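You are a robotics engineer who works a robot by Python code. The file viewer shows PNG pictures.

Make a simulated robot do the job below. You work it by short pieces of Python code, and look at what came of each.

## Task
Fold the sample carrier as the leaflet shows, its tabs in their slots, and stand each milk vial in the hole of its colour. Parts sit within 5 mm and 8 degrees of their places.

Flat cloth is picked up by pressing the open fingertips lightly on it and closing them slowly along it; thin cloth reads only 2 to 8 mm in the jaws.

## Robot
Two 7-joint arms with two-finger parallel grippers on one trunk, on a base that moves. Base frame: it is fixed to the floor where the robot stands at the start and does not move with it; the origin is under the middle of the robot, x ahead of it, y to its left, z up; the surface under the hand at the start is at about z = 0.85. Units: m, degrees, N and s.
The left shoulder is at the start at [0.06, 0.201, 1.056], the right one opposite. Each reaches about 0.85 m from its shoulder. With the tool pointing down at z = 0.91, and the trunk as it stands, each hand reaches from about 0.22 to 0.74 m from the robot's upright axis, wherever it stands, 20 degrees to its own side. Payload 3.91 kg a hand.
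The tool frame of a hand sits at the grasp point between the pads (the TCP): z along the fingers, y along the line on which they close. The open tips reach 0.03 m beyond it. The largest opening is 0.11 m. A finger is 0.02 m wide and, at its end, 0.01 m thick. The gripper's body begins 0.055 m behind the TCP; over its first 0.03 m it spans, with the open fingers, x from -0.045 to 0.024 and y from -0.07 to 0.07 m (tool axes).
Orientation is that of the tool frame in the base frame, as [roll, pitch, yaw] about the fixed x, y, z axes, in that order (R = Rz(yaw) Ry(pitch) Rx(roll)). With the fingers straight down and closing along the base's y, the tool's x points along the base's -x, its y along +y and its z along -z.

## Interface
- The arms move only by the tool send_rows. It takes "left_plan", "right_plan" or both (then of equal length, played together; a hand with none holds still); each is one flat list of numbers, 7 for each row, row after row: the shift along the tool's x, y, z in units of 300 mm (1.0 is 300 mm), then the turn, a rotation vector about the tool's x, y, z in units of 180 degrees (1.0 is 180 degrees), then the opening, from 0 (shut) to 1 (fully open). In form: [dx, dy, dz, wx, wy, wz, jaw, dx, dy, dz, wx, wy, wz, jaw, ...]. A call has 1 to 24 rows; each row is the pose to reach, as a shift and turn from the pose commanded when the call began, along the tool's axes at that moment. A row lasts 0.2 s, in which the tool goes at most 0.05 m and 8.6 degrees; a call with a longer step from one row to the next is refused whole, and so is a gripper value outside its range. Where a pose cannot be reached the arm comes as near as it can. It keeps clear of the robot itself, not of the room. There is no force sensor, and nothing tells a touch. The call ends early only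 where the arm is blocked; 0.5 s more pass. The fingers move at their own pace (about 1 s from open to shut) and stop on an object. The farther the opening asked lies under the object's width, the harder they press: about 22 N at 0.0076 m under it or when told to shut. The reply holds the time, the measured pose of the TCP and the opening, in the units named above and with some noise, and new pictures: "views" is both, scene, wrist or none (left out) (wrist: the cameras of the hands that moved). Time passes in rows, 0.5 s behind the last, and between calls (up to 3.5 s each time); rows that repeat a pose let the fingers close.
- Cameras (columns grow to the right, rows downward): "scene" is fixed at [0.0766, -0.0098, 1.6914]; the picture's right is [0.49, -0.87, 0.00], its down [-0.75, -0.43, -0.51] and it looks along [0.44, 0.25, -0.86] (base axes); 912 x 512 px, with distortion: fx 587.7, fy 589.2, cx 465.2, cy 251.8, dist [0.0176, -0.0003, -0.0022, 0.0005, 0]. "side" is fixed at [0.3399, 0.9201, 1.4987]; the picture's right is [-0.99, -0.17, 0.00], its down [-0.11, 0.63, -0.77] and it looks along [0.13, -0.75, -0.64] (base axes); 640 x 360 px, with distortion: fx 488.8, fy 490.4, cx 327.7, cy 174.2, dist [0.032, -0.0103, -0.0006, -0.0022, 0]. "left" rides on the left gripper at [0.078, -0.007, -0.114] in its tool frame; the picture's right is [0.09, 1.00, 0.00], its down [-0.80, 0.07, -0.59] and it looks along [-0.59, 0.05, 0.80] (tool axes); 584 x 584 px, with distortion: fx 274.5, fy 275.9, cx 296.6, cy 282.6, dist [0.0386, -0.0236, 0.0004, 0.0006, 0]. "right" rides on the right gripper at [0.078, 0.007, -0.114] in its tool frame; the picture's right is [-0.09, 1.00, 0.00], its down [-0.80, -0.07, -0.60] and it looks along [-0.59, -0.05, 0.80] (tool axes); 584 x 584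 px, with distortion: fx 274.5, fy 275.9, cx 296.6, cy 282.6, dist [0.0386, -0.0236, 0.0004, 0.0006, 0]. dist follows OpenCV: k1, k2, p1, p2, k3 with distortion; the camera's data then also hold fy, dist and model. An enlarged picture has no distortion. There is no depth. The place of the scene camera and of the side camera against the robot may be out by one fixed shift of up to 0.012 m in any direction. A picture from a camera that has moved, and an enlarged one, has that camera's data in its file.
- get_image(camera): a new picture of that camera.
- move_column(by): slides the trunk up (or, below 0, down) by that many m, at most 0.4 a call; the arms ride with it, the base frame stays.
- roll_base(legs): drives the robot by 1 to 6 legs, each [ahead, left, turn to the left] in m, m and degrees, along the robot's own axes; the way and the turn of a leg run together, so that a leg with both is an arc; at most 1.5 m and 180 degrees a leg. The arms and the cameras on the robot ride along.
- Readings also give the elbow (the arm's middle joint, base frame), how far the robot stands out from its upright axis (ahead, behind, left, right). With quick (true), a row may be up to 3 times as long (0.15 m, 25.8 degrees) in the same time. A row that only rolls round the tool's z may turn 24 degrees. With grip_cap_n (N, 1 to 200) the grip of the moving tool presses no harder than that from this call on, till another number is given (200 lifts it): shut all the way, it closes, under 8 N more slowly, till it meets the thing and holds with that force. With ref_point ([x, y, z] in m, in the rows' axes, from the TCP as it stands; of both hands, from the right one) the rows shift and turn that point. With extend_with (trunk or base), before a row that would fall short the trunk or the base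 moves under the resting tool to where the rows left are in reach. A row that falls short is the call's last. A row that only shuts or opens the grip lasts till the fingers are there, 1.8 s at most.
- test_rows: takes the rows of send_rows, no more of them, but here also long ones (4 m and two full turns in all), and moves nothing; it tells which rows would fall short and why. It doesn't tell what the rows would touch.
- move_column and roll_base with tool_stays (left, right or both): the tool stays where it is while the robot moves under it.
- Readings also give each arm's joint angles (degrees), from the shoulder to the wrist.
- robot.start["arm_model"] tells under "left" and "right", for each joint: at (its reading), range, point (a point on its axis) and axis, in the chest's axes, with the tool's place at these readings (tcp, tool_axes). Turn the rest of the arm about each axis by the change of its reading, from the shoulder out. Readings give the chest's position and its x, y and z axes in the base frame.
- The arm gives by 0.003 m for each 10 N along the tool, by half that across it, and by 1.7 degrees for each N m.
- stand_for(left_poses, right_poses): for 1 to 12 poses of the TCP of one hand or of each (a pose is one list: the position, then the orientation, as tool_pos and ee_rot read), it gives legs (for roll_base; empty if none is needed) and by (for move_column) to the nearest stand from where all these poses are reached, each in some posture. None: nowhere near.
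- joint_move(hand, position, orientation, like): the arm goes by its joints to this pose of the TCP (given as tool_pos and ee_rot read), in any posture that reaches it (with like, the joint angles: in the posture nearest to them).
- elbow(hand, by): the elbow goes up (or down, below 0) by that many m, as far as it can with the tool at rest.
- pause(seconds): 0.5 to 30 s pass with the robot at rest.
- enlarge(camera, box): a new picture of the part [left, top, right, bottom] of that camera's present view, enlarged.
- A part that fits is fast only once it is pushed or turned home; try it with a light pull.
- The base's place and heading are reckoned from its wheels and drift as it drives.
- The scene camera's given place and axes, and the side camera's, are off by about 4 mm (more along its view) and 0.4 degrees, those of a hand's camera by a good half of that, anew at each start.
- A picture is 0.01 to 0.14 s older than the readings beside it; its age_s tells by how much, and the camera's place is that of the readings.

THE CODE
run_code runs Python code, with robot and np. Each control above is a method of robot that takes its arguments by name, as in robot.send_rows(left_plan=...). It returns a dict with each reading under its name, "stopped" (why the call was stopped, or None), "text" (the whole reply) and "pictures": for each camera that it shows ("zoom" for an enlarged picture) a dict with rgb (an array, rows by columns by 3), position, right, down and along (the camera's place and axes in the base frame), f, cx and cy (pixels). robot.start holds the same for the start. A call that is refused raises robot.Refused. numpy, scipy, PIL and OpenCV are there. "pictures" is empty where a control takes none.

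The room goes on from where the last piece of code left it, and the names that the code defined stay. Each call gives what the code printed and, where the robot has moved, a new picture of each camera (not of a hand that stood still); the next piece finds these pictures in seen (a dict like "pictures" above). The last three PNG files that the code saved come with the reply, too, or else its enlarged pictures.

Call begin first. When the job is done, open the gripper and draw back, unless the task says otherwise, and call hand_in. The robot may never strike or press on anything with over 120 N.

Request:
begin()

```text
The code runs in /workdir/runs/start0.
clock: 0.0
left_tool_pos: [0.4441, 0.3844, 1.1088]
left_ee_rot: [180.0, -0.1, -180.0]
left_opening: 0.1101
left_joint angles: [9.4, 13.7, -3.4, 80.5, -18.9, 81.6, -10.6]
left_elbow: [0.1381, 0.3256, 1.3612]
right_tool_pos: [0.4442, -0.0435, 1.0853]
right_ee_rot: [179.9, 0.0, 180.0]
right_opening: 0.1101
right_joint angles: [-34.1, 28.4, -4.7, 86.3, -15.6, 76.1, 35.0]
right_elbow: [0.1958, -0.22, 1.366]
trunk travel left (down, up): [-0.5, 0.09]
robot x, y, heading: [-0.0001, -0.0034, -0.0]
stands out: [0.495, 0.287, 0.454, 0.297]
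chest position: [0.0011, -0.0011, 1.0554]
chest axes: [[1.0, 0.0, -0.0017], [0.0, 1.0, -0.0007], [0.0017, 0.0007, 1.0]]
at 0 s; pictures: scene, right, left, side
```

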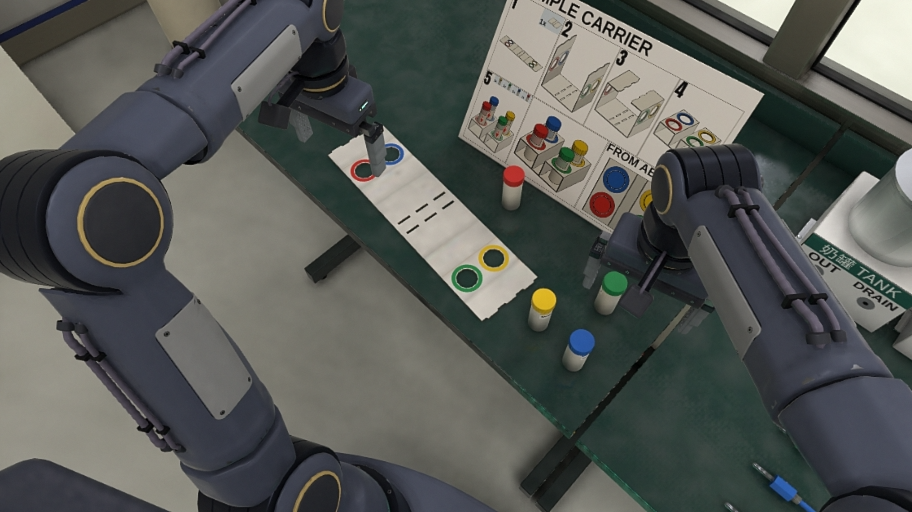

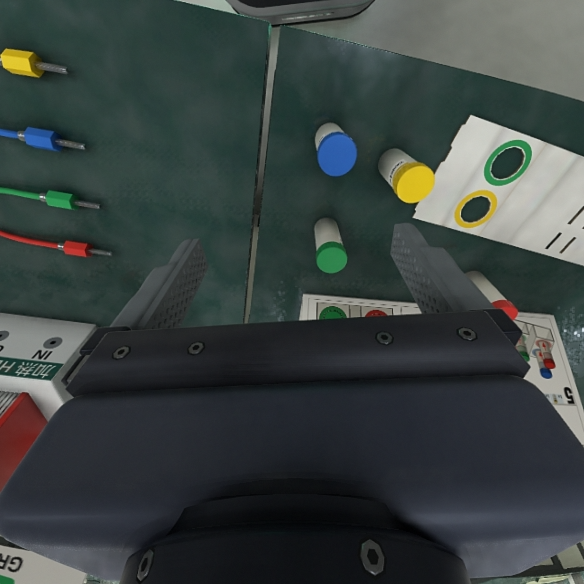

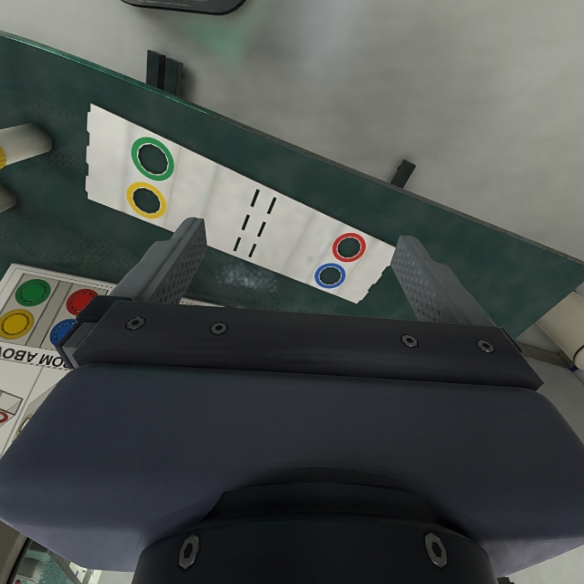

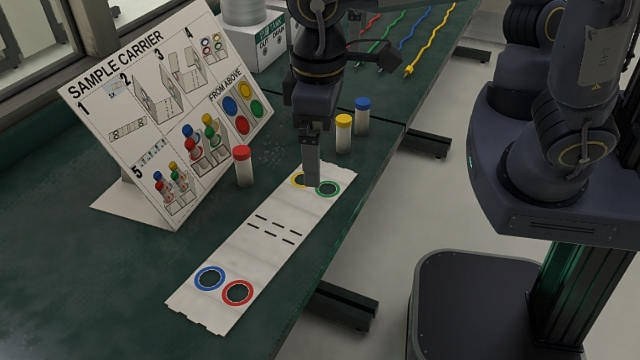

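```python
from PIL import Image
import cv2, json
def save(p,name):
    Image.fromarray(np.asarray(p['rgb']).astype(np.uint8)).save(name)
r=robot.enlarge(camera='scene',box=[450,0,780,240]); save(r['pictures']['zoom'],'z1.png'); print(r['text']); print(r['pictures']['zoom']['rgb'].shape)
r=robot.enlarge(camera='side',box=[50,0,290,240]); save(r['pictures']['zoom'],'z2.png')
r=robot.enlarge(camera='scene',box=[310,110,560,330]); save(r['pictures']['zoom'],'z3.png')
print(robot.start.keys())
print(robot.start['arm_model'])
```

```text
2.16 times; it has an f, cx and cy of its own
(514, 912, 3)
dict_keys(['stopped', 'text', 'clock', 'left_tool_pos', 'left_ee_rot', 'left_opening', 'left_joint angles', 'left_elbow', 'right_tool_pos', 'right_ee_rot', 'right_opening', 'right_joint angles', 'right_elbow', 'trunk travel left (down, up)', 'robot x, y, heading', 'stands out', 'chest position', 'chest axes', 'pictures', 'arm_model'])
{'left': {'at': [9.44, 13.7, -3.4, 80.54, -18.94, 81.64, -10.61], 'range': [[-129.0, 129.0], [-84.0, 118.0], [-147.0, 147.0], [2.0, 152.0], [-164.0, 164.0], [-115.0, 115.0], [-172.0, 172.0]], 'point': [[0.0584, 0.1455, -0.1508], [0.0582, 0.2006, 0.0005], [0.0817, 0.238, 0.0917], [0.1366, 0.3253, 0.3047], [0.2337, 0.3435, 0.2904], [0.4401, 0.3822, 0.2601], [0.4403, 0.3823, 0.1901]], 'axis': [[-0.0016, 0.3422, 0.9396], [-0.1634, 0.9269, -0.3379], [-0.2321, -0.369, -0.9], [-0.2199, 0.9212, -0.3209], [-0.9728, -0.1824, 0.143], [-0.1843, 0.9829, 0.0003], [-0.0024, -0.0007, 1.0]], 'slides': [False, False, False, False, False, False, False], 'tcp': [0.4406, 0.3824, 0.0551], 'tool_axes': [[-1.0, -0.0001, -0.0024], [-0.0001, 1.0, 0.0007], [0.0024, 0.0007, -1.0]]}, 'right': {'at': [-34.14, 28.42, -4.69, 86.26, -15.57, 76.1, 35.0], 'range': [[-129.0, 129.0], [-84.0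, 118.0], [-147.0, 147.0], [2.0, 152.0], [-164.0, 164.0], [-115.0, 115.0], [-172.0, 172.0]], 'point': [[0.0584, -0.1469, -0.151], [0.0582, -0.2022, 0.0002], [0.098, -0.2074, 0.0933], [0.1908, -0.2196, 0.3106], [0.2702, -0.164, 0.2868], [0.4391, -0.0458, 0.2364], [0.4392, -0.0458, 0.1664]], 'axis': [[0.0016, 0.3436, -0.9391], [-0.5617, 0.7773, 0.2834], [0.3923, -0.0514, 0.9184], [-0.5003, 0.8259, 0.2599], [0.7958, 0.5569, -0.2379], [-0.5735, 0.8192, -0.0008], [0.0024, 0.0008, -1.0]], 'slides': [False, False, False, False, False, False, False], 'tcp': [0.4396, -0.0457, 0.0314], 'tool_axes': [[-1.0, 0.0002, -0.0024], [0.0002, 1.0, 0.0007], [0.0024, 0.0008, -1.0]]}}
at 0 s; pictures: z1.png, z2.png, z3.png
```

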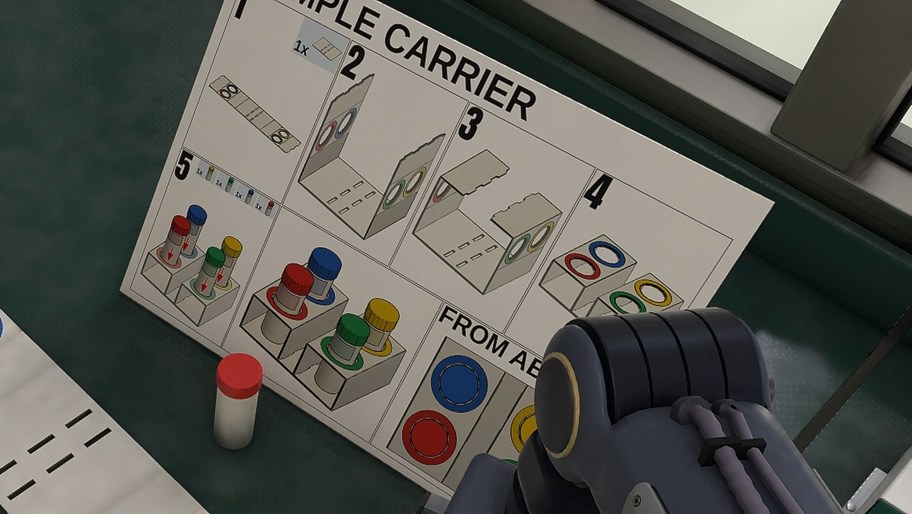

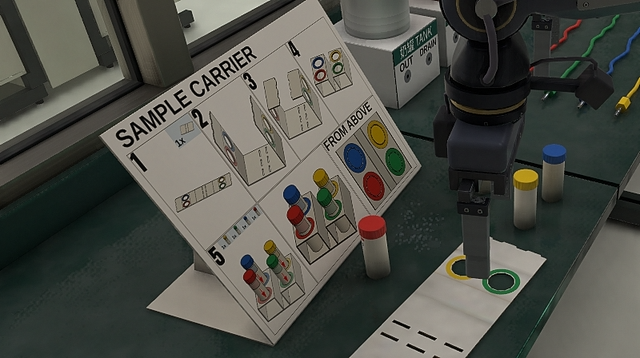

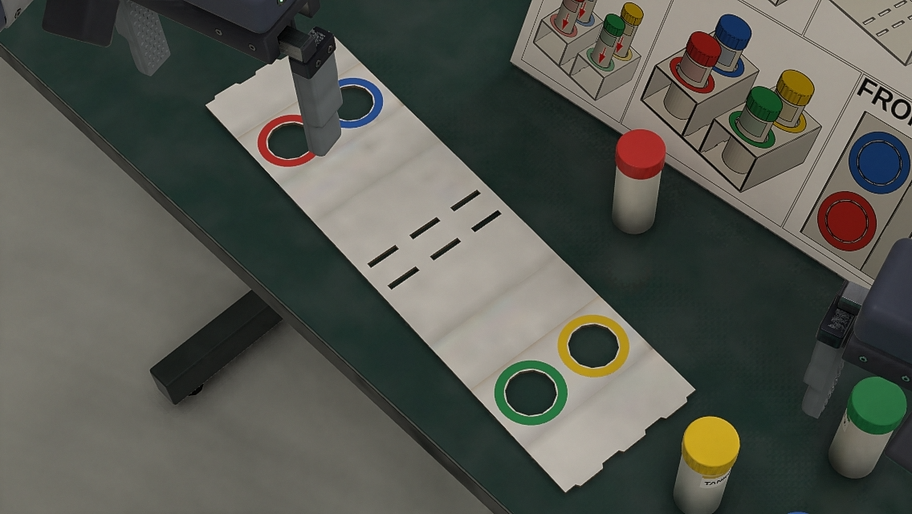

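```python
r=robot.enlarge(camera='scene',box=[525,20,675,150]); save(r['pictures']['zoom'],'z1.png'); print(r['text'])
r=robot.enlarge(camera='scene',box=[455,70,615,200]); save(r['pictures']['zoom'],'z2.png')
r=robot.enlarge(camera='side',box=[160,15,280,155]); save(r['pictures']['zoom'],'z3.png')
```

```text
3.98 times; it has an f, cx and cy of its own
at 0 s; pictures: z1.png, z2.png, z3.png
```

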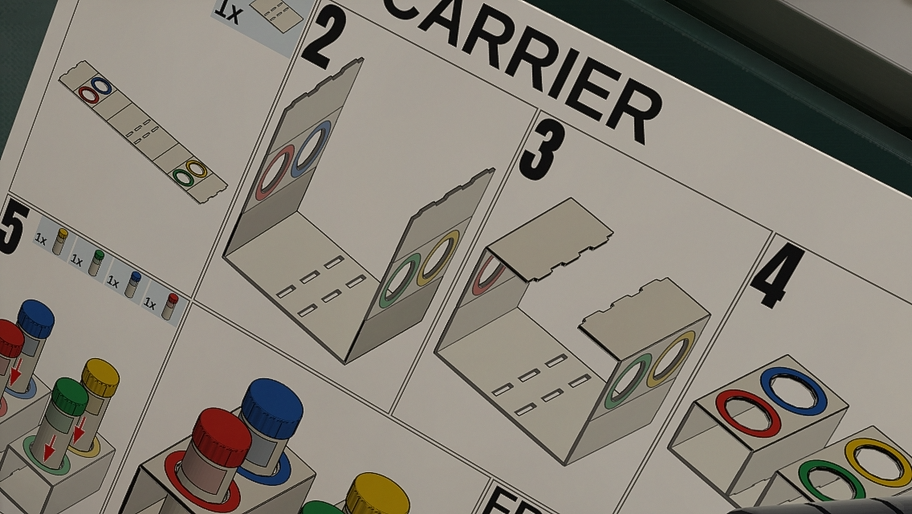

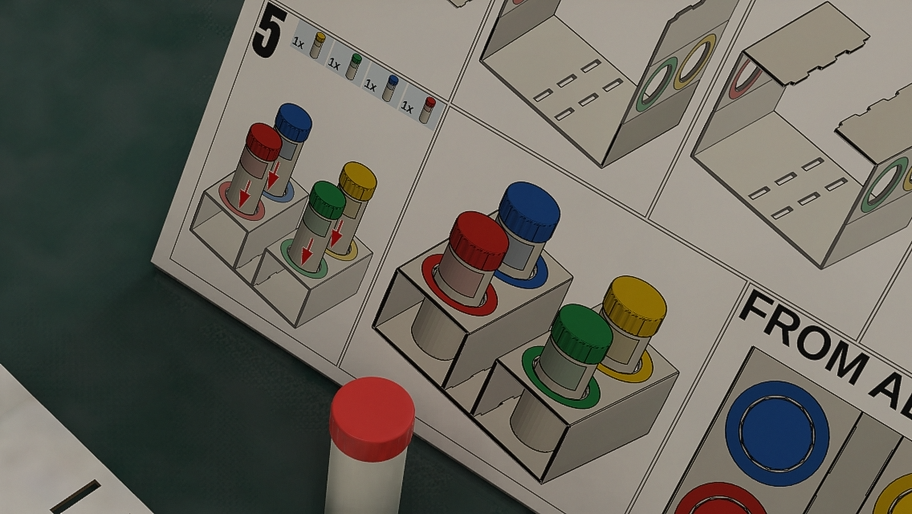

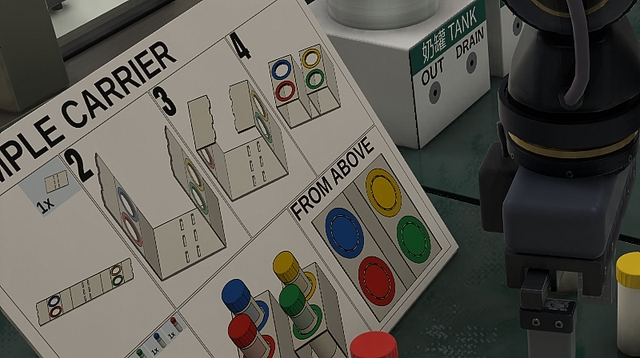

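```python
from scipy.spatial.transform import Rotation as Rot
for k,p in robot.start['pictures'].items():
    print(k,{a:(b if a!='rgb' else b.shape) for a,b in p.items()})
r=robot.enlarge(camera='side',box=[150,150,370,345]); zs=r['pictures']['zoom']; save(zs,'z1.png'); print({a:b for a,b in zs.items() if a!='rgb'})
r=robot.enlarge(camera='left',box=[70,90,410,320]); zl=r['pictures']['zoom']; save(zl,'z2.png'); print({a:b for a,b in zl.items() if a!='rgb'})
r=robot.enlarge(camera='scene',box=[380,180,550,330]); zc=r['pictures']['zoom']; save(zc,'z3.png'); print({a:b for a,b in zc.items() if a!='rgb'})
```

```text
scene {'position': array([ 0.0766, -0.0098,  1.6914]), 'right': array([ 0.4942, -0.8694,  0.    ]), 'down': array([-0.7503, -0.4265, -0.5052]), 'along': array([ 0.4392,  0.2496, -0.863 ]), 'f': 587.7, 'cx': 465.2, 'cy': 251.8, 'fy': 589.2, 'dist': array([ 0.0176, -0.0003, -0.0022,  0.0005,  0.    ]), 'model': 'radial', 'age_s': 0.039, 'rgb': (512, 912, 3)}
right {'position': array([ 0.3651, -0.0372,  1.1996]), 'right': array([ 0.0885,  0.9961, -0.0013]), 'down': array([ 0.8023, -0.0705,  0.5927]), 'along': array([ 0.5902, -0.0535, -0.8054]), 'f': 274.5, 'cx': 296.6, 'cy': 282.6, 'fy': 275.9, 'dist': array([ 0.0386, -0.0236,  0.0004,  0.0006,  0.    ]), 'model': 'radial', 'age_s': 0.046, 'rgb': (584, 584, 3)}
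left {'position': array([0.3679, 0.3765, 1.2219]), 'right': array([-8.800e-02,  9.961e-01, -2.000e-04]), 'down': array([0.8018, 0.071 , 0.5933]), 'along': array([ 0.5911,  0.052 , -0.8049]), 'f': 274.5, 'cx': 296.6, 'cy': 282.6, 'fy': 275.9, 'dist': array([ 0.0386, -0.0236,  0.0004,  0.0006,  0.    ]), 'model': 'radial', 'age_s': 0.046, 'rgb': (584, 584, 3)}
side {'position': array([0.3399, 0.9201, 1.4987]), 'right': array([-0.9855, -0.1695,  0.    ]), 'down': array([-0.109 ,  0.6337, -0.7659]), 'along': array([ 0.1298, -0.7548, -0.643 ]), 'f': 488.8, 'cx': 327.7, 'cy': 174.2, 'fy': 490.4, 'dist': array([ 0.032 , -0.0103, -0.0006, -0.0022,  0.    ]), 'model': 'radial', 'age_s': 0.024, 'rgb': (360, 640, 3)}
{'position': array([0.3399, 0.9201, 1.4987]), 'right': array([-0.9855, -0.1695,  0.    ]), 'down': array([-0.109 ,  0.6337, -0.7659]), 'along': array([ 0.1298, -0.7548, -0.643 ]), 'f': 903.8, 'cx': 444.0, 'cy': 44.5, 'age_s': 0.024}
{'position': array([0.3679, 0.3765, 1.2219]), 'right': array([-8.800e-02,  9.961e-01, -2.000e-04]), 'down': array([0.8018, 0.071 , 0.5933]), 'along': array([ 0.5911,  0.052 , -0.8049]), 'f': 476.0, 'cx': 388.6, 'cy': 424.0, 'age_s': 0.046}
{'position': array([ 0.0766, -0.0098,  1.6914]), 'right': array([ 0.4942, -0.8694,  0.    ]), 'down': array([-0.7503, -0.4265, -0.5052]), 'along': array([ 0.4392,  0.2496, -0.863 ]), 'f': 2018.6, 'cx': 456.6, 'cy': 245.6, 'age_s': 0.039}
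at 0 s; pictures: z1.png, z2.png, z3.png
```

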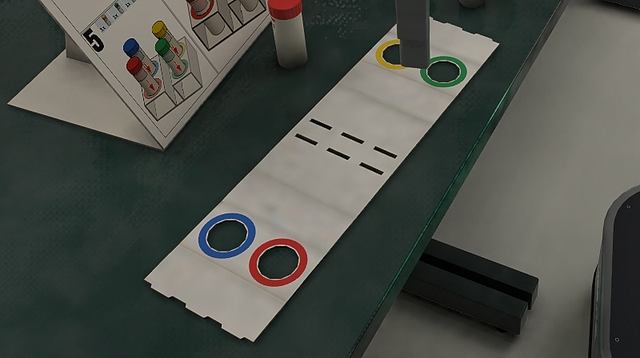

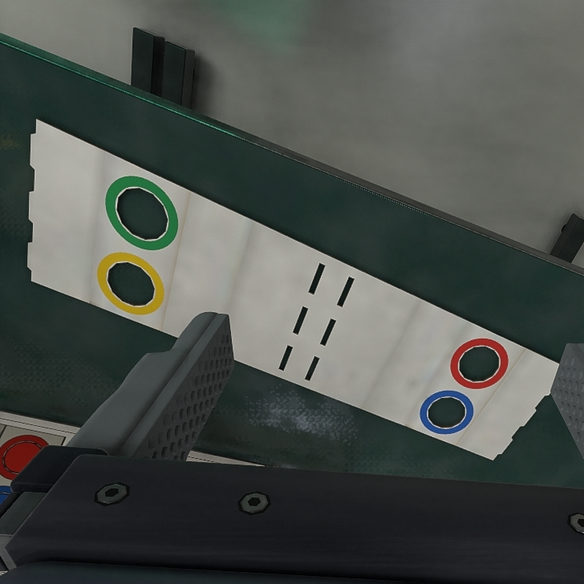

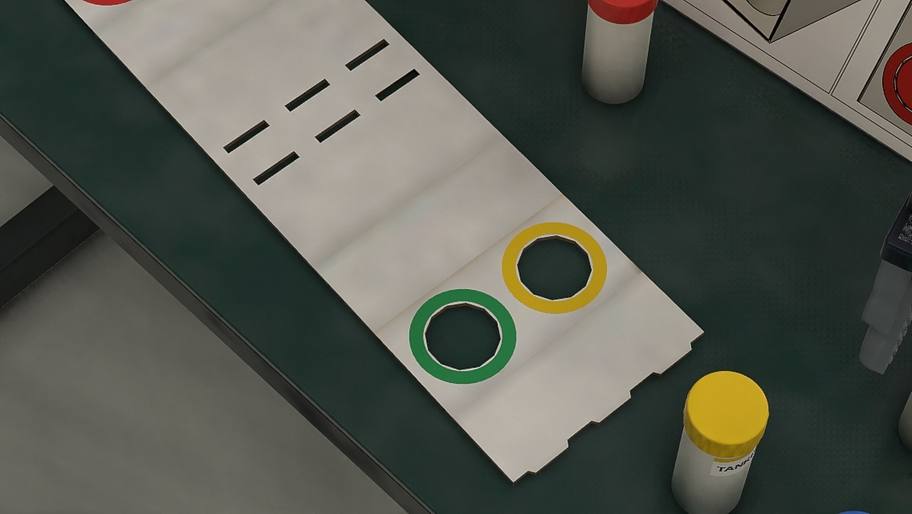

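```python
def K_of(p):
    return np.array([[p['f'],0,p['cx']],[0,p.get('fy',p['f']),p['cy']],[0,0,1.0]])
def D_of(p):
    return np.array(p.get('dist',np.zeros(5)),float)
def Rc(p):
    return np.array([p['right'],p['down'],p['along']],float)
def ray(p,u,v):
    n=cv2.undistortPoints(np.array([[[u,v]]],float),K_of(p),D_of(p))[0,0]
    d=Rc(p).T@np.array([n[0],n[1],1.0]); return np.array(p['position'],float),d/np.linalg.norm(d)
def onz(p,u,v,z):
    o,d=ray(p,u,v); return o+d*(z-o[2])/d[2]
def proj(p,X):
    X=np.atleast_2d(np.array(X,float)); c=(X-np.array(p['position']))@Rc(p).T
    x=c[:,0]/c[:,2]; y=c[:,1]/c[:,2]; k1,k2,p1,p2,k3=D_of(p); r2=x*x+y*y
    f=1+k1*r2+k2*r2**2+k3*r2**3
    xd=x*f+2*p1*x*y+p2*(r2+2*x*x); yd=y*f+p1*(r2+2*y*y)+2*p2*x*y
    K=K_of(p); return np.stack([K[0,0]*xd+K[0,2],K[1,1]*yd+K[1,2]],1)
def tri(*obs):
    A=np.zeros((3,3));b=np.zeros(3);rs=[]
    for p,u,v in obs:
        o,d=ray(p,u,v); M=np.eye(3)-np.outer(d,d); A+=M;b+=M@o; rs.append((o,M))
    X=np.linalg.solve(A,b); return X,[round(float(np.linalg.norm(M@(X-o))),4) for o,M in rs]
np.set_printoptions(precision=4,suppress=True)
print(tri((zs,499,43),(zl,36,120),(zc,513,483)))
print(tri((zs,443,71),(zl,142,213),(zc,463,336)))
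print(tri((zs,385,153),(zl,317,279),(zc,276,168)))
print(tri((zs,371,169),(zl,346,292),(zc,246,136)))
print(tri((zs,321,124),(zl,285,358),(zc,397,84)))
print(tri((zs,278,262),(zl,479,363)))
print(tri((zs,227,236),(zl,447,412)))
print(tri((zs,145,279),(zl,496,459)))
print(tri((zl,31,280),(zc,704,331)))
```

```text
(array([0.4106, 0.1491, 0.8526]), [0.0003, 0.0023, 0.0022])
(array([0.4638, 0.2057, 0.8527]), [0.0001, 0.0014, 0.0015])
(array([0.5002, 0.3322, 0.852 ]), [0.001, 0.0027, 0.0017])
(array([0.5087, 0.3552, 0.8523]), [0.0009, 0.0026, 0.0017])
(array([0.572 , 0.3052, 0.8538]), [0.0013, 0.0028, 0.0016])
(array([0.5635, 0.4737, 0.8532]), [0.0016, 0.0016])
(array([0.6172, 0.4542, 0.8534]), [0.0021, 0.0021])
(array([0.6677, 0.5117, 0.857 ]), [0.0018, 0.0018])
(array([0.5215, 0.1085, 0.8536]), [0.0014, 0.0014])
at 0 s; pictures: none, as the robot has not moved
```

```python
def topview(p,O,ex,ey,xr,yr,s,z,grid=0.01):
    # image: columns along ex, rows along -ey
    xs=np.arange(xr[0],xr[1],s); ys=np.arange(yr[1],yr[0],-s)
    XX,YY=np.meshgrid(xs,ys)
    P=np.array(O)[None,:]+XX.reshape(-1,1)*np.array(ex)+YY.reshape(-1,1)*np.array(ey)
    if z is not None: P[:,2]=z
    uv=proj(p,P).astype(np.float32)
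    im=cv2.remap(np.asarray(p['rgb']).astype(np.uint8),uv[:,0].reshape(XX.shape),uv[:,1].reshape(XX.shape),cv2.INTER_CUBIC)
    if grid:
        for g in np.arange(np.ceil(xr[0]/grid),np.floor(xr[1]/grid)+1):
            c=int(round((g*grid-xr[0])/s)); L=12 if g%5==0 else 6
            cv2.line(im,(c,0),(c,L),(255,255,0),1); cv2.line(im,(c,im.shape[0]-L),(c,im.shape[0]),(255,255,0),1)
            if g%5==0: cv2.putText(im,'%d'%round(g*grid*1000),(c-10,24),0,0.35,(255,255,0),1)
        for g in np.arange(np.ceil(yr[0]/grid),np.floor(yr[1]/grid)+1):
            c=int(round((yr[1]-g*grid)/s)); L=12 if g%5==0 else 6
            cv2.line(im,(0,c),(L,c),(255,255,0),1)
            if g%5==0: cv2.putText(im,'%d'%round(g*grid*1000),(14,c+4),0,0.35,(255,255,0),1)
    return im
r=robot.enlarge(camera='scene',box=[310,110,560,330]); zc2=r['pictures']['zoom']
a=np.array([0.5635+0.6172,0.4737+0.4542])/2; 
b=(onz(zc,463,336,.8525)+onz(zc,555,267,.8525))[:2]/2
print(a,b,np.linalg.norm(a-b),np.degrees(np.arctan2(*(a-b)[::-1])))
C=np.array([*(a+b)/2,0.8525]); eu=np.array([*((b-a)/np.linalg.norm(a-b)),0]); ev=np.cross([0,0,1],eu)
print(C,eu,ev)
ims=[topview(p,C,eu,ev,(-.24,.24),(-.075,.075),0.0004,.8525) for p in (zc2,zs,zl)]
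Image.fromarray(np.vstack(ims)).save('z1.png')
im=topview(robot.start['pictures']['scene'],[0,0,0],[0,-1,0],[1,0,0],(-.8,.4),(0.1,1.0),0.001,.851,grid=0.02)
Image.fromarray(im).save('z2.png')
```

```text
[0.5903 0.4639] [0.4894 0.196 ] 0.28636336253495737 69.35553325317646
[0.5399 0.33   0.8525] [-0.3526 -0.9358  0.    ] [ 0.9358 -0.3526  0.    ]
at 0 s; pictures: z1.png, z2.png
```

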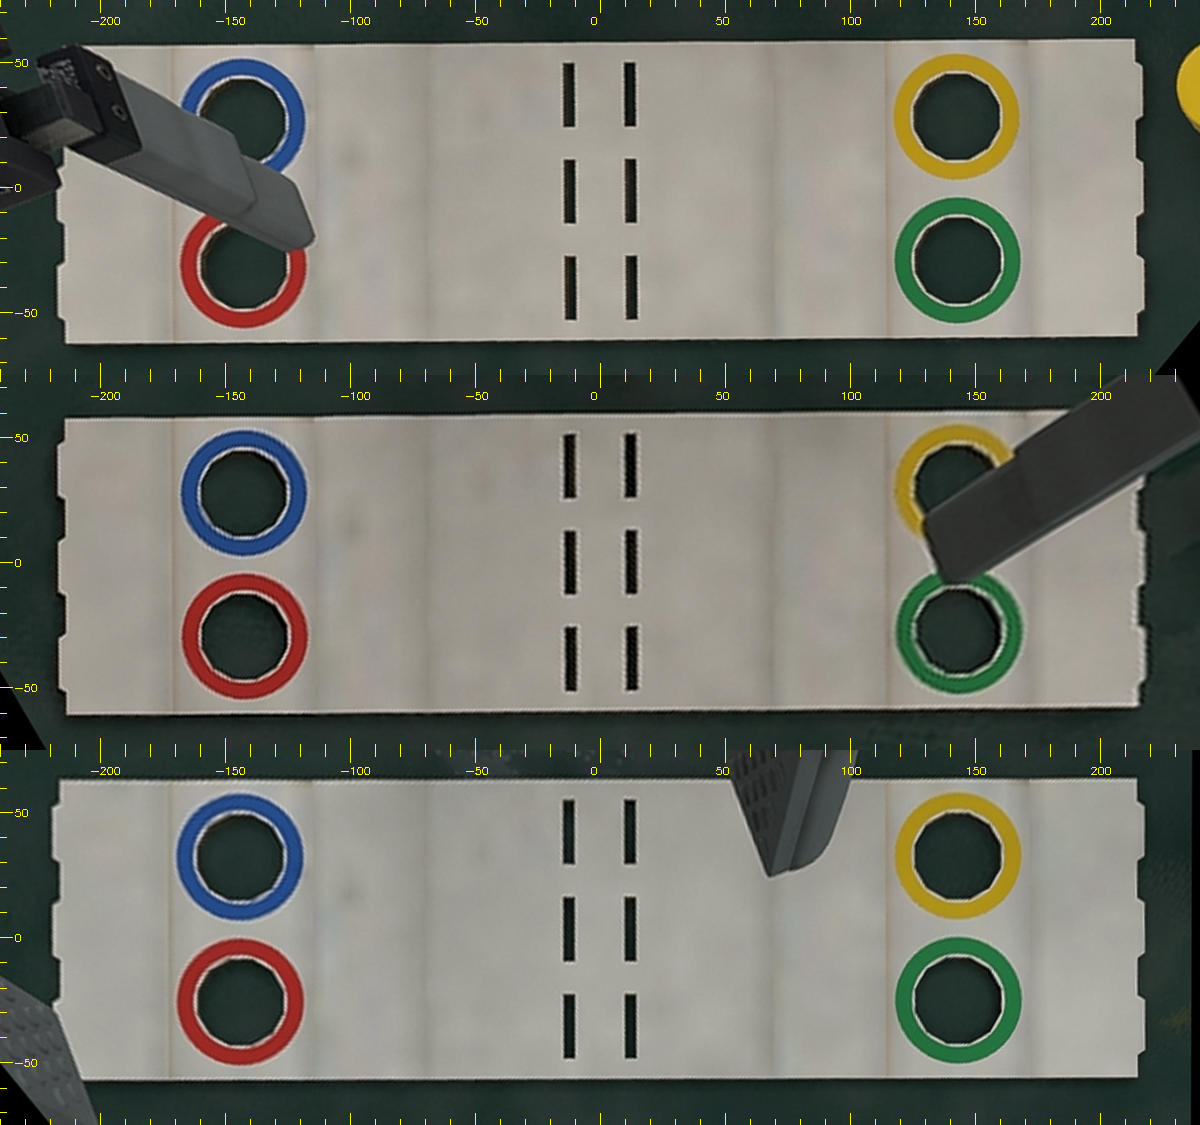

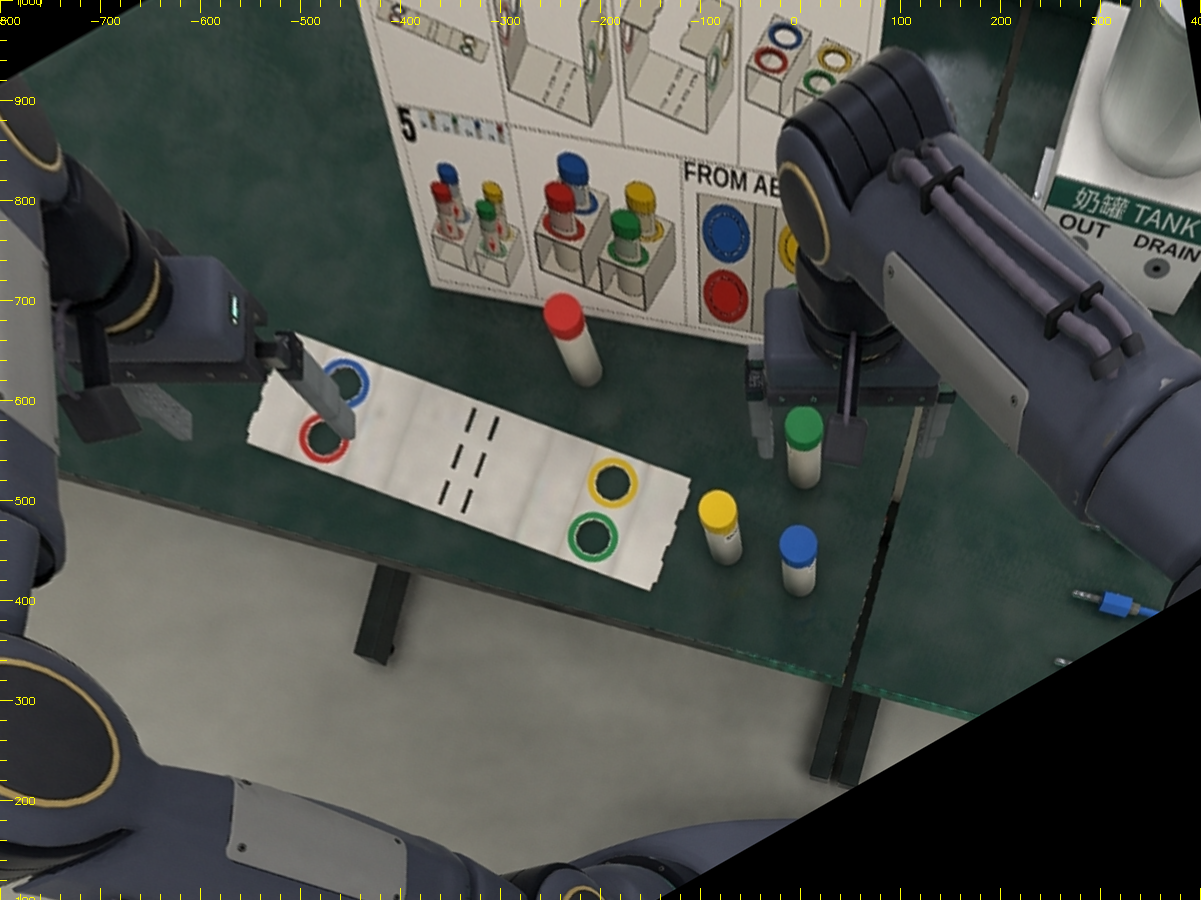

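```python
r=robot.enlarge(camera='side',box=[240,0,420,200]); zg=r['pictures']['zoom']; save(zg,'z1.png')
r=robot.enlarge(camera='scene',box=[240,40,400,190]); save(r['pictures']['zoom'],'z2.png')
r=robot.enlarge(camera='scene',box=[490,150,730,390]); zv=r['pictures']['zoom']; save(zv,'z3.png')
S=robot.start['pictures']
for nm,o in dict(red=[(S['scene'],513.5,174),(S['side'],242,150)],yellow=[(S['scene'],543.5,299),(S['side'],343.5,118),(S['right'],415,184)],blue=[(S['scene'],581.5,341),(S['side'],363,101),(S['right'],337,155)],green=[(S['scene'],615,283),(S['right'],331,259)]).items():
    print(nm,tri(*o))
for uv in [(250,139),(350,232),(450,325),(550,420)]:
    print(onz(S['scene'],*uv,0.85))
```

```text
red (array([0.6274, 0.2134, 0.9332]), [0.0001, 0.0001])
yellow (array([0.4533, 0.0706, 0.9311]), [0.0041, 0.0012, 0.004])
blue (array([ 0.421 , -0.0029,  0.9314]), [0.0042, 0.0011, 0.0042])
green (array([ 0.57  , -0.0058,  0.863 ]), [0.004, 0.004])
[0.5174 0.7014 0.85  ]
[0.4421 0.422  0.85  ]
[0.3794 0.1893 0.85  ]
[ 0.3241 -0.0077  0.85  ]
at 0 s; pictures: z1.png, z2.png, z3.png
```

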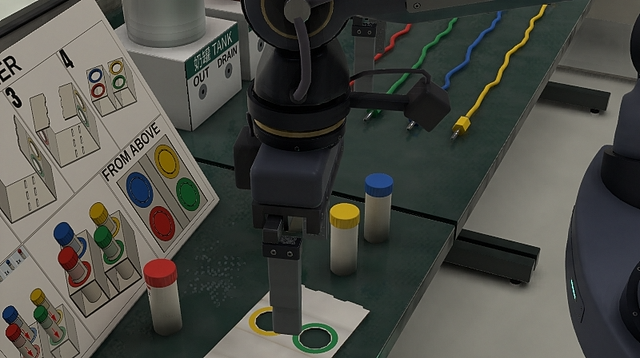

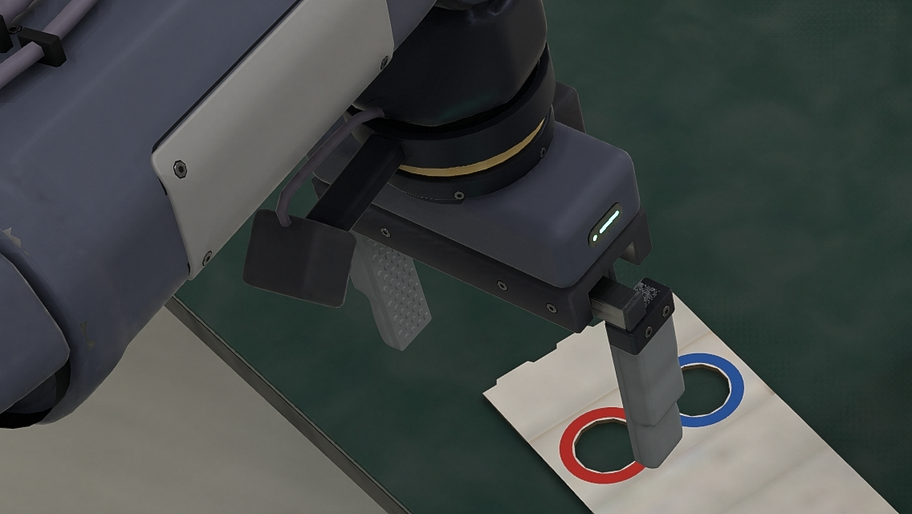

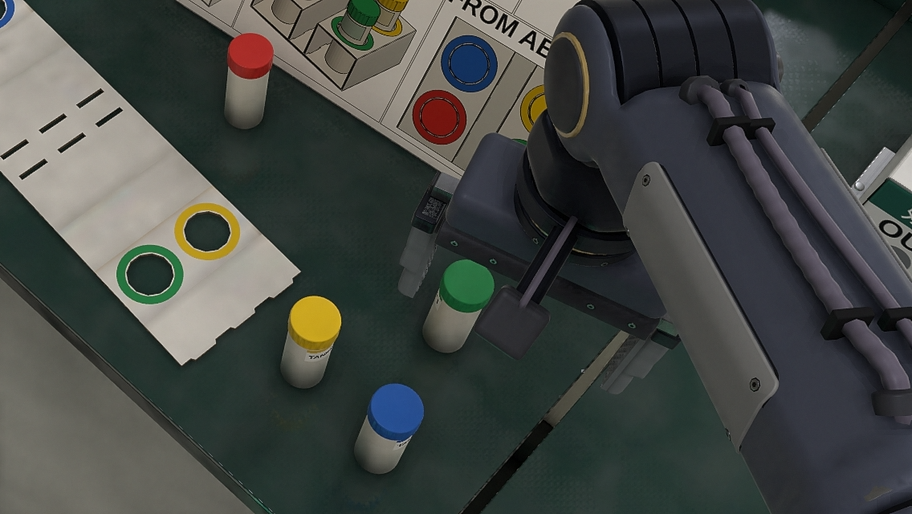

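```python
from scipy.optimize import least_squares
AM=robot.start['arm_model']
def fk_chest(h,q,allpts=False):
    m=AM[h]; R=np.eye(3); t=np.zeros(3); pts=[]
    for i in range(7):
        a=np.array(m['axis'][i]);a=a/np.linalg.norm(a); p=np.array(m['point'][i])
        pts.append(R@p+t)
        Ri=Rot.from_rotvec(a*np.radians(q[i]-m['at'][i])).as_matrix(); ti=p-Ri@p
        t=R@ti+t; R=R@Ri
    P=R@np.array(m['tcp'])+t; RR=R@np.array(m['tool_axes']).T
    return (P,RR,np.array(pts)) if allpts else (P,RR)
def ik_chest(h,P,R,q0,w=0.0005,qn=None):
    m=AM[h]; lo,hi=np.array(m['range']).T; qn=np.array(q0 if qn is None else qn,float)
    def f(q):
        p,r=fk_chest(h,q); return np.concatenate([(p-P)*10,Rot.from_matrix(r@R.T).as_rotvec()*2,w*np.radians(q-qn)*10])
    s=least_squares(f,np.clip(q0,lo+1,hi-1),bounds=(lo,hi),max_nfev=80)
    return s.x,np.linalg.norm(s.fun[:3])/10,np.degrees(np.linalg.norm(s.fun[3:6])/2)
def Rzx(z,x):
    z=np.array(z,float);z/=np.linalg.norm(z);x=np.array(x,float);x-=z*(x@z);x/=np.linalg.norm(x);return np.stack([x,np.cross(z,x),z],1)
rng=np.random.default_rng(0)
def explore(h,P,R,n=25):
    m=AM[h]; lo,hi=np.array(m['range']).T; out=[]
    for i in range(n):
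        q,e,a=ik_chest(h,np.array(P),R,rng.uniform(lo*.8,hi*.8),w=0.00001)
        if e<0.001 and a<0.3:
            mg=min((q-lo).min(),(hi-q).min()); out.append((mg,q,fk_chest(h,q,True)[2][3]))
    out.sort(key=lambda t:-t[0]); return out
for P in ([0.52,-0.07,-0.185],[0.52,0.07,-0.185],[0.52,-0.07,-0.05]):
    print(P)
    for o in explore('right',P,Rzx([1,0,0],[0,0,1]))[:8]: print(round(o[0]),o[1].round(0),o[2].round(2))
```

```text
[0.52, -0.07, -0.185]
22 [ -59.   94.  -43.  116.   43.  -74. -150.] [0.23 0.08 0.08]
19 [ -64.   99.  -47.  116.   45.  -70. -145.] [0.21 0.1  0.06]
16 [ 25.  88.  36. 116. -19. -99. 119.] [ 0.36 -0.34 -0.04]
15 [ 41. 103.  50. 116. -34. -88.  97.] [ 0.31 -0.38 -0.15]
14 [  20.   85.   32.  116.  -15. -101.  124.] [ 0.37 -0.32 -0.01]
13 [  16.   82.   27.  116.  -11. -102.  130.] [ 0.38 -0.3   0.01]
12 [ 43. 106.  52. 116. 145.  86. -86.] [ 0.29 -0.38 -0.16]
12 [  10.   80.   21.  116.   -5. -103.  138.] [ 0.39 -0.28  0.04]
[0.52, 0.07, -0.185]
32 [ -52.   85.  -15.  100. -132.   81.   -7.] [0.27 0.03 0.12]
24 [ -40.   83.   -3.  100. -140.   90.  -16.] [ 0.31 -0.01  0.12]
22 [ -38.   83.   -1.  100. -142.   91.  -17.] [ 0.32 -0.02  0.11]
18 [ -34.   83.    3.  100. -146.   94.  -21.] [ 0.34 -0.04  0.11]
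17 [-27.  83.  11. 100.  28. -98. 152.] [ 0.36 -0.07  0.09]
10 [ -86.  108.  -52.  100.   72.  -42. -162.] [0.08 0.13 0.01]
9 [-38.  83.  -1. 100.  38. -91. 163.] [ 0.32 -0.02  0.11]
9 [-38.  83.  -2. 100.  38. -91. 163.] [ 0.32 -0.02  0.11]
[0.52, -0.07, -0.05]
25 [ -78.   86.  -66.  127.   29.  -54. -138.] [0.13 0.1  0.14]
22 [ -1.  53.  24. 127.  15. -93. 140.] [ 0.33 -0.27  0.19]
21 [  5.  56.  31. 127.  12. -94. 135.] [ 0.34 -0.29  0.17]
19 [-15.  50.   9. 127.  20. -89. 153.] [ 0.31 -0.21  0.23]
19 [-16.  50.   8. 127.  21. -89. 153.] [ 0.31 -0.21  0.23]
19 [ 18.  65.  46. 127.   5. -96. 120.] [ 0.35 -0.34  0.1 ]
18 [ 21.  69.  51. 127.   2. -97. 114.] [ 0.35 -0.35  0.08]
11 [ -41.   52.  -20.  127. -153.   80.   -8.] [ 0.26 -0.11  0.25]
at 0 s; pictures: none, as the robot has not moved
```

```python
from scipy.spatial.transform import Slerp
ST=dict(robot.start); CMD={}; JAW={'left':1.0,'right':1.0}
def meas(h,r=None):
    r=r or ST; return np.array(r[h+'_tool_pos'],float),Rot.from_euler('xyz',r[h+'_ee_rot'],degrees=True).as_matrix()
def sync(h=None):
    for k in ([h] if h else ['left','right']): CMD[k]=meas(k)
sync()
def upd(r):
    for k,v in r.items():
        if k!='pictures': ST[k]=v
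    if r.get('stopped'): print('STOPPED:',r['stopped'])
    return r
def rows_for(h,poses):
    P0,R0=CMD[h]; out=[]
    for P,R,j in poses:
        out+=list(R0.T@(np.array(P)-P0)/0.3)+list(Rot.from_matrix(R0.T@R).as_rotvec()/np.pi)+[float(j)]
    return [float(x) for x in out]
def play(left=None,right=None,**kw):
    pl={h:p for h,p in (('left',left),('right',right)) if p}
    n=max(len(p) for p in pl.values())
    pl={h:list(p)+[p[-1]]*(n-len(p)) for h,p in pl.items()}
    for i in range(0,n,24):
        r=upd(robot.send_rows(**{h+'_plan':rows_for(h,p[i:i+24]) for h,p in pl.items()},**kw))
        for h,p in pl.items():
            P,R,j=p[i:i+24][-1]; CMD[h]=(np.array(P,float),R); JAW[h]=j
        if r.get('stopped'):
            print(r['text']); 
            for h in pl: sync(h)
            raise RuntimeError('stopped')
    return r
def seg(P0,R0,P1,R1,j,step=0.025,astep=6.0,nmin=1):
    P0=np.array(P0,float);P1=np.array(P1,float)
    rv=Rot.from_matrix(R0.T@R1).as_rotvec()
    n=max(nmin,int(np.ceil(np.linalg.norm(P1-P0)/step-1e-9)),int(np.ceil(np.degrees(np.linalg.norm(rv))/astep-1e-9)))
    return [(P0+(P1-P0)*k/n,R0@Rot.from_rotvec(rv*k/n).as_matrix(),j) for k in range(1,n+1)]
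def line(h,P=None,R=None,j=None,**k):
    P0,R0=CMD[h]; return seg(P0,R0,P0 if P is None else P,R0 if R is None else R,JAW[h] if j is None else j,**k)
def go(h,P=None,R=None,j=None,step=0.025,astep=6.0,nmin=1,**kw):
    return play(**{h:line(h,P,R,j,step=step,astep=astep,nmin=nmin)},**kw)
def stat(*hs):
    for h in hs or ('left','right'):
        P,R=meas(h); print(h,P,ST[h+'_ee_rot'],'open',ST[h+'_opening'],'err mm',((P-CMD[h][0])*1000).round(1),'deg',np.degrees(Rot.from_matrix(R@CMD[h][1].T).as_rotvec()).round(1),'q',ST[h+'_joint angles'])
def Rax(a,deg): 
    a=np.array(a,float); return Rot.from_rotvec(a/np.linalg.norm(a)*np.radians(deg)).as_matrix()
def pic(c): return robot.get_image(camera=c)['pictures'][c]
def zoom(c,box): return robot.enlarge(camera=c,box=[int(round(b)) for b in box])['pictures']['zoom']
Z=np.array([0,0,1.0])
P0,R0=CMD['left']
go('left',P0+[-0.08,0.05,0.03],Rax(Z,90)@R0); stat('left')
a=pic('left'); 
go('left',None,Rax([1,0,0],30)@Rax(Z,90)@R0); stat('left')
b=pic('left'); 
go('left',None,Rax(Z,50)@Rax([1,0,0],30)@Rax(Z,90)@R0); stat('left')
c=pic('left'); 
Image.fromarray(np.hstack([a['rgb'],b['rgb'],c['rgb']]).astype(np.uint8)).save('z1.png')
```

```text
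left [0.3625 0.4321 1.1394] [-180.0, -0.1, -90.1] open 0.1101 err mm [-1.6 -2.3  0.6] deg [-0.  -0.  -0.1] q [8.6, 2.0, -13.1, 85.5, -18.1, 85.1, 68.6]
left [0.364  0.4311 1.1401] [-179.7, 29.9, -89.8] open 0.1101 err mm [-0.1 -3.3  1.3] deg [ 0.  -0.3  0.1] q [0.5, -1.0, -5.0, 99.7, -50.8, 79.9, 93.3]
left [0.3625 0.4321 1.14  ] [179.8, 29.8, -40.2] open 0.1101 err mm [-1.6 -2.3  1.2] deg [-0.2  0.  -0.1] q [2.1, 12.8, -9.4, 82.3, -40.2, 101.2, 130.2]
at 8 s; pictures: scene, left, side, z1.png
```

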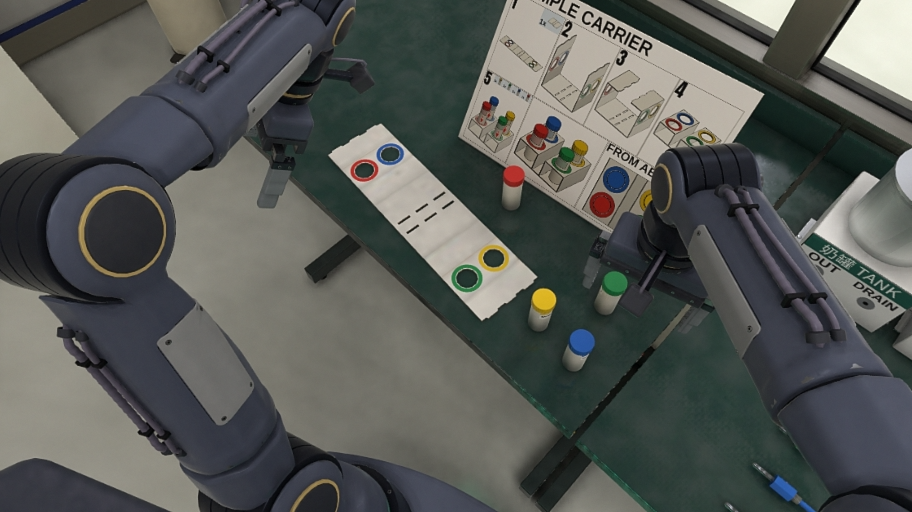

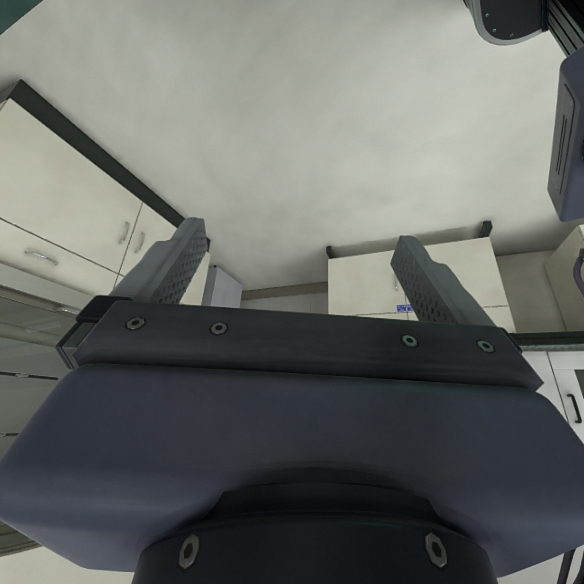

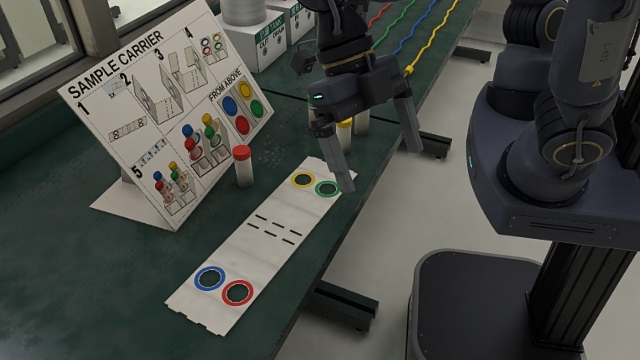

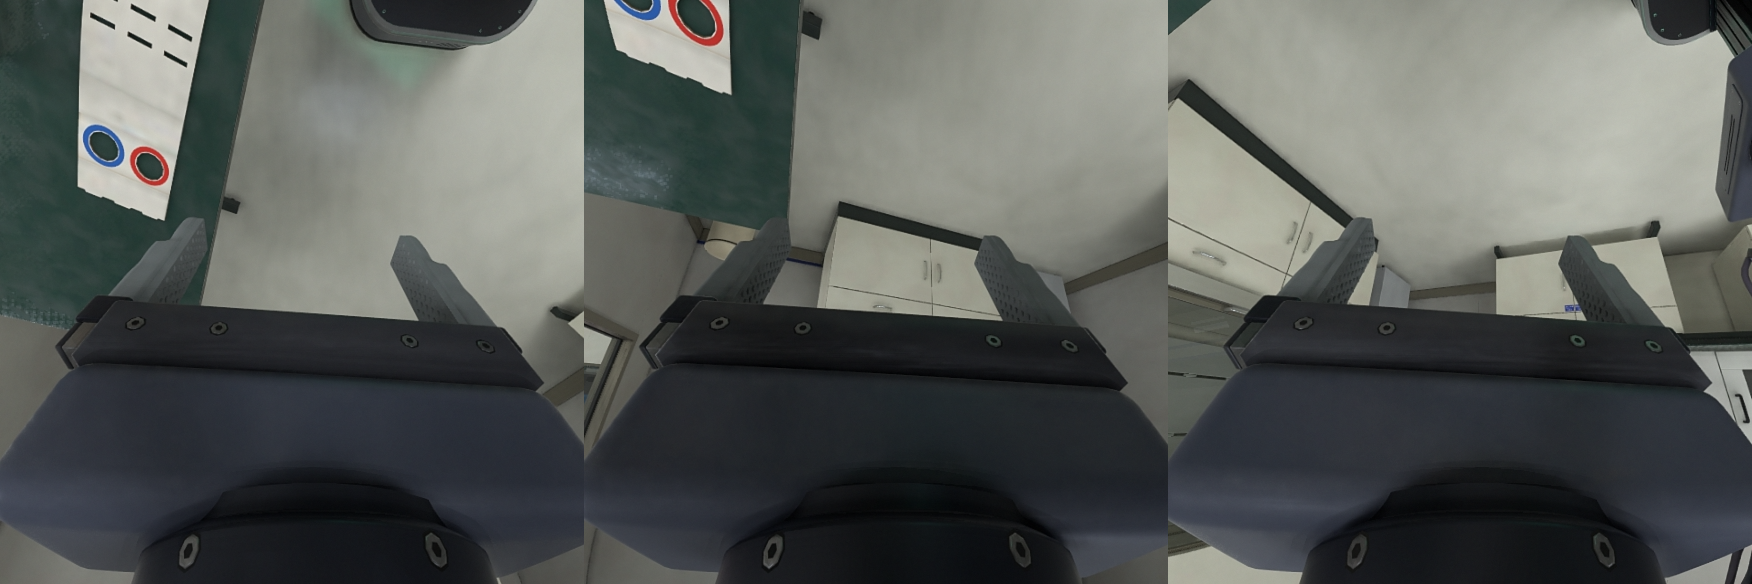

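```python
for p,uv in ((b,(840-584,203)),(b,(980-584,237)),(c,(1190-1168,80)),(c,(1355-1168,218)),(c,(1498-1168,247)),(c,(1655-1168,223))):
    print(onz(p,*uv,0))
for i in range(6):
    r=upd(robot.pause(seconds=0.5)); print(r['left_tool_pos'],r['left_ee_rot'],r['right_tool_pos'],r['right_ee_rot'],r['robot x, y, heading'],r['chest position'])
print(r['text'])
```

```text
[0.5893 1.7855 0.    ]
[-0.4597  2.0363  0.    ]
[0.5836 1.7626 0.    ]
[-0.3832  2.006   0.    ]
[-1.2771  1.3243  0.    ]
[-1.5719  0.2591  0.    ]
[0.3626, 0.4325, 1.1402] [179.8, 29.8, -40.3] [0.4445, -0.0433, 1.0857] [-180.0, 0.0, 180.0] [-0.0001, -0.0034, -0.0] [0.0011, -0.0011, 1.0554]
[0.3626, 0.4324, 1.1401] [179.8, 29.8, -40.3] [0.4444, -0.0432, 1.0856] [-180.0, 0.0, 180.0] [-0.0001, -0.0034, -0.0] [0.0011, -0.0011, 1.0554]
[0.3626, 0.4324, 1.1401] [179.8, 29.8, -40.3] [0.4444, -0.0432, 1.0857] [-180.0, 0.0, 180.0] [-0.0001, -0.0034, -0.0] [0.0011, -0.0011, 1.0554]
[0.3626, 0.4324, 1.1401] [179.8, 29.8, -40.3] [0.4444, -0.0432, 1.0857] [-180.0, 0.0, 180.0] [-0.0001, -0.0034, -0.0] [0.0011, -0.0011, 1.0554]
[0.3626, 0.4324, 1.1401] [179.8, 29.8, -40.3] [0.4444, -0.0432, 1.0857] [-180.0, 0.0, 180.0] [-0.0001, -0.0034, -0.0] [0.0011, -0.0011, 1.0554]
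[0.3626, 0.4324, 1.1401] [179.8, 29.8, -40.3] [0.4444, -0.0432, 1.0857] [-180.0, 0.0, 180.0] [-0.0001, -0.0034, -0.0] [0.0011, -0.0011, 1.0554]
clock: 10.9
left_tool_pos: [0.3626, 0.4324, 1.1401]
left_ee_rot: [179.8, 29.8, -40.3]
left_opening: 0.1101
left_joint angles: [2.1, 12.8, -9.4, 82.2, -40.3, 101.1, 130.1]
left_elbow: [0.1343, 0.3158, 1.3648]
right_tool_pos: [0.4444, -0.0432, 1.0857]
right_ee_rot: [-180.0, 0.0, 180.0]
right_opening: 0.1101
right_joint angles: [-34.2, 28.5, -4.7, 86.1, -15.5, 76.3, 35.0]
right_elbow: [0.1967, -0.2165, 1.3651]
trunk travel left (down, up): [-0.5, 0.09]
robot x, y, heading: [-0.0001, -0.0034, -0.0]
stands out: [0.496, 0.287, 0.497, 0.297]
chest position: [0.0011, -0.0011, 1.0554]
chest axes: [[1.0, 0.0, -0.0017], [0.0, 1.0, -0.0007], [0.0017, 0.0007, 1.0]]
at 11 s; pictures: scene, side
```

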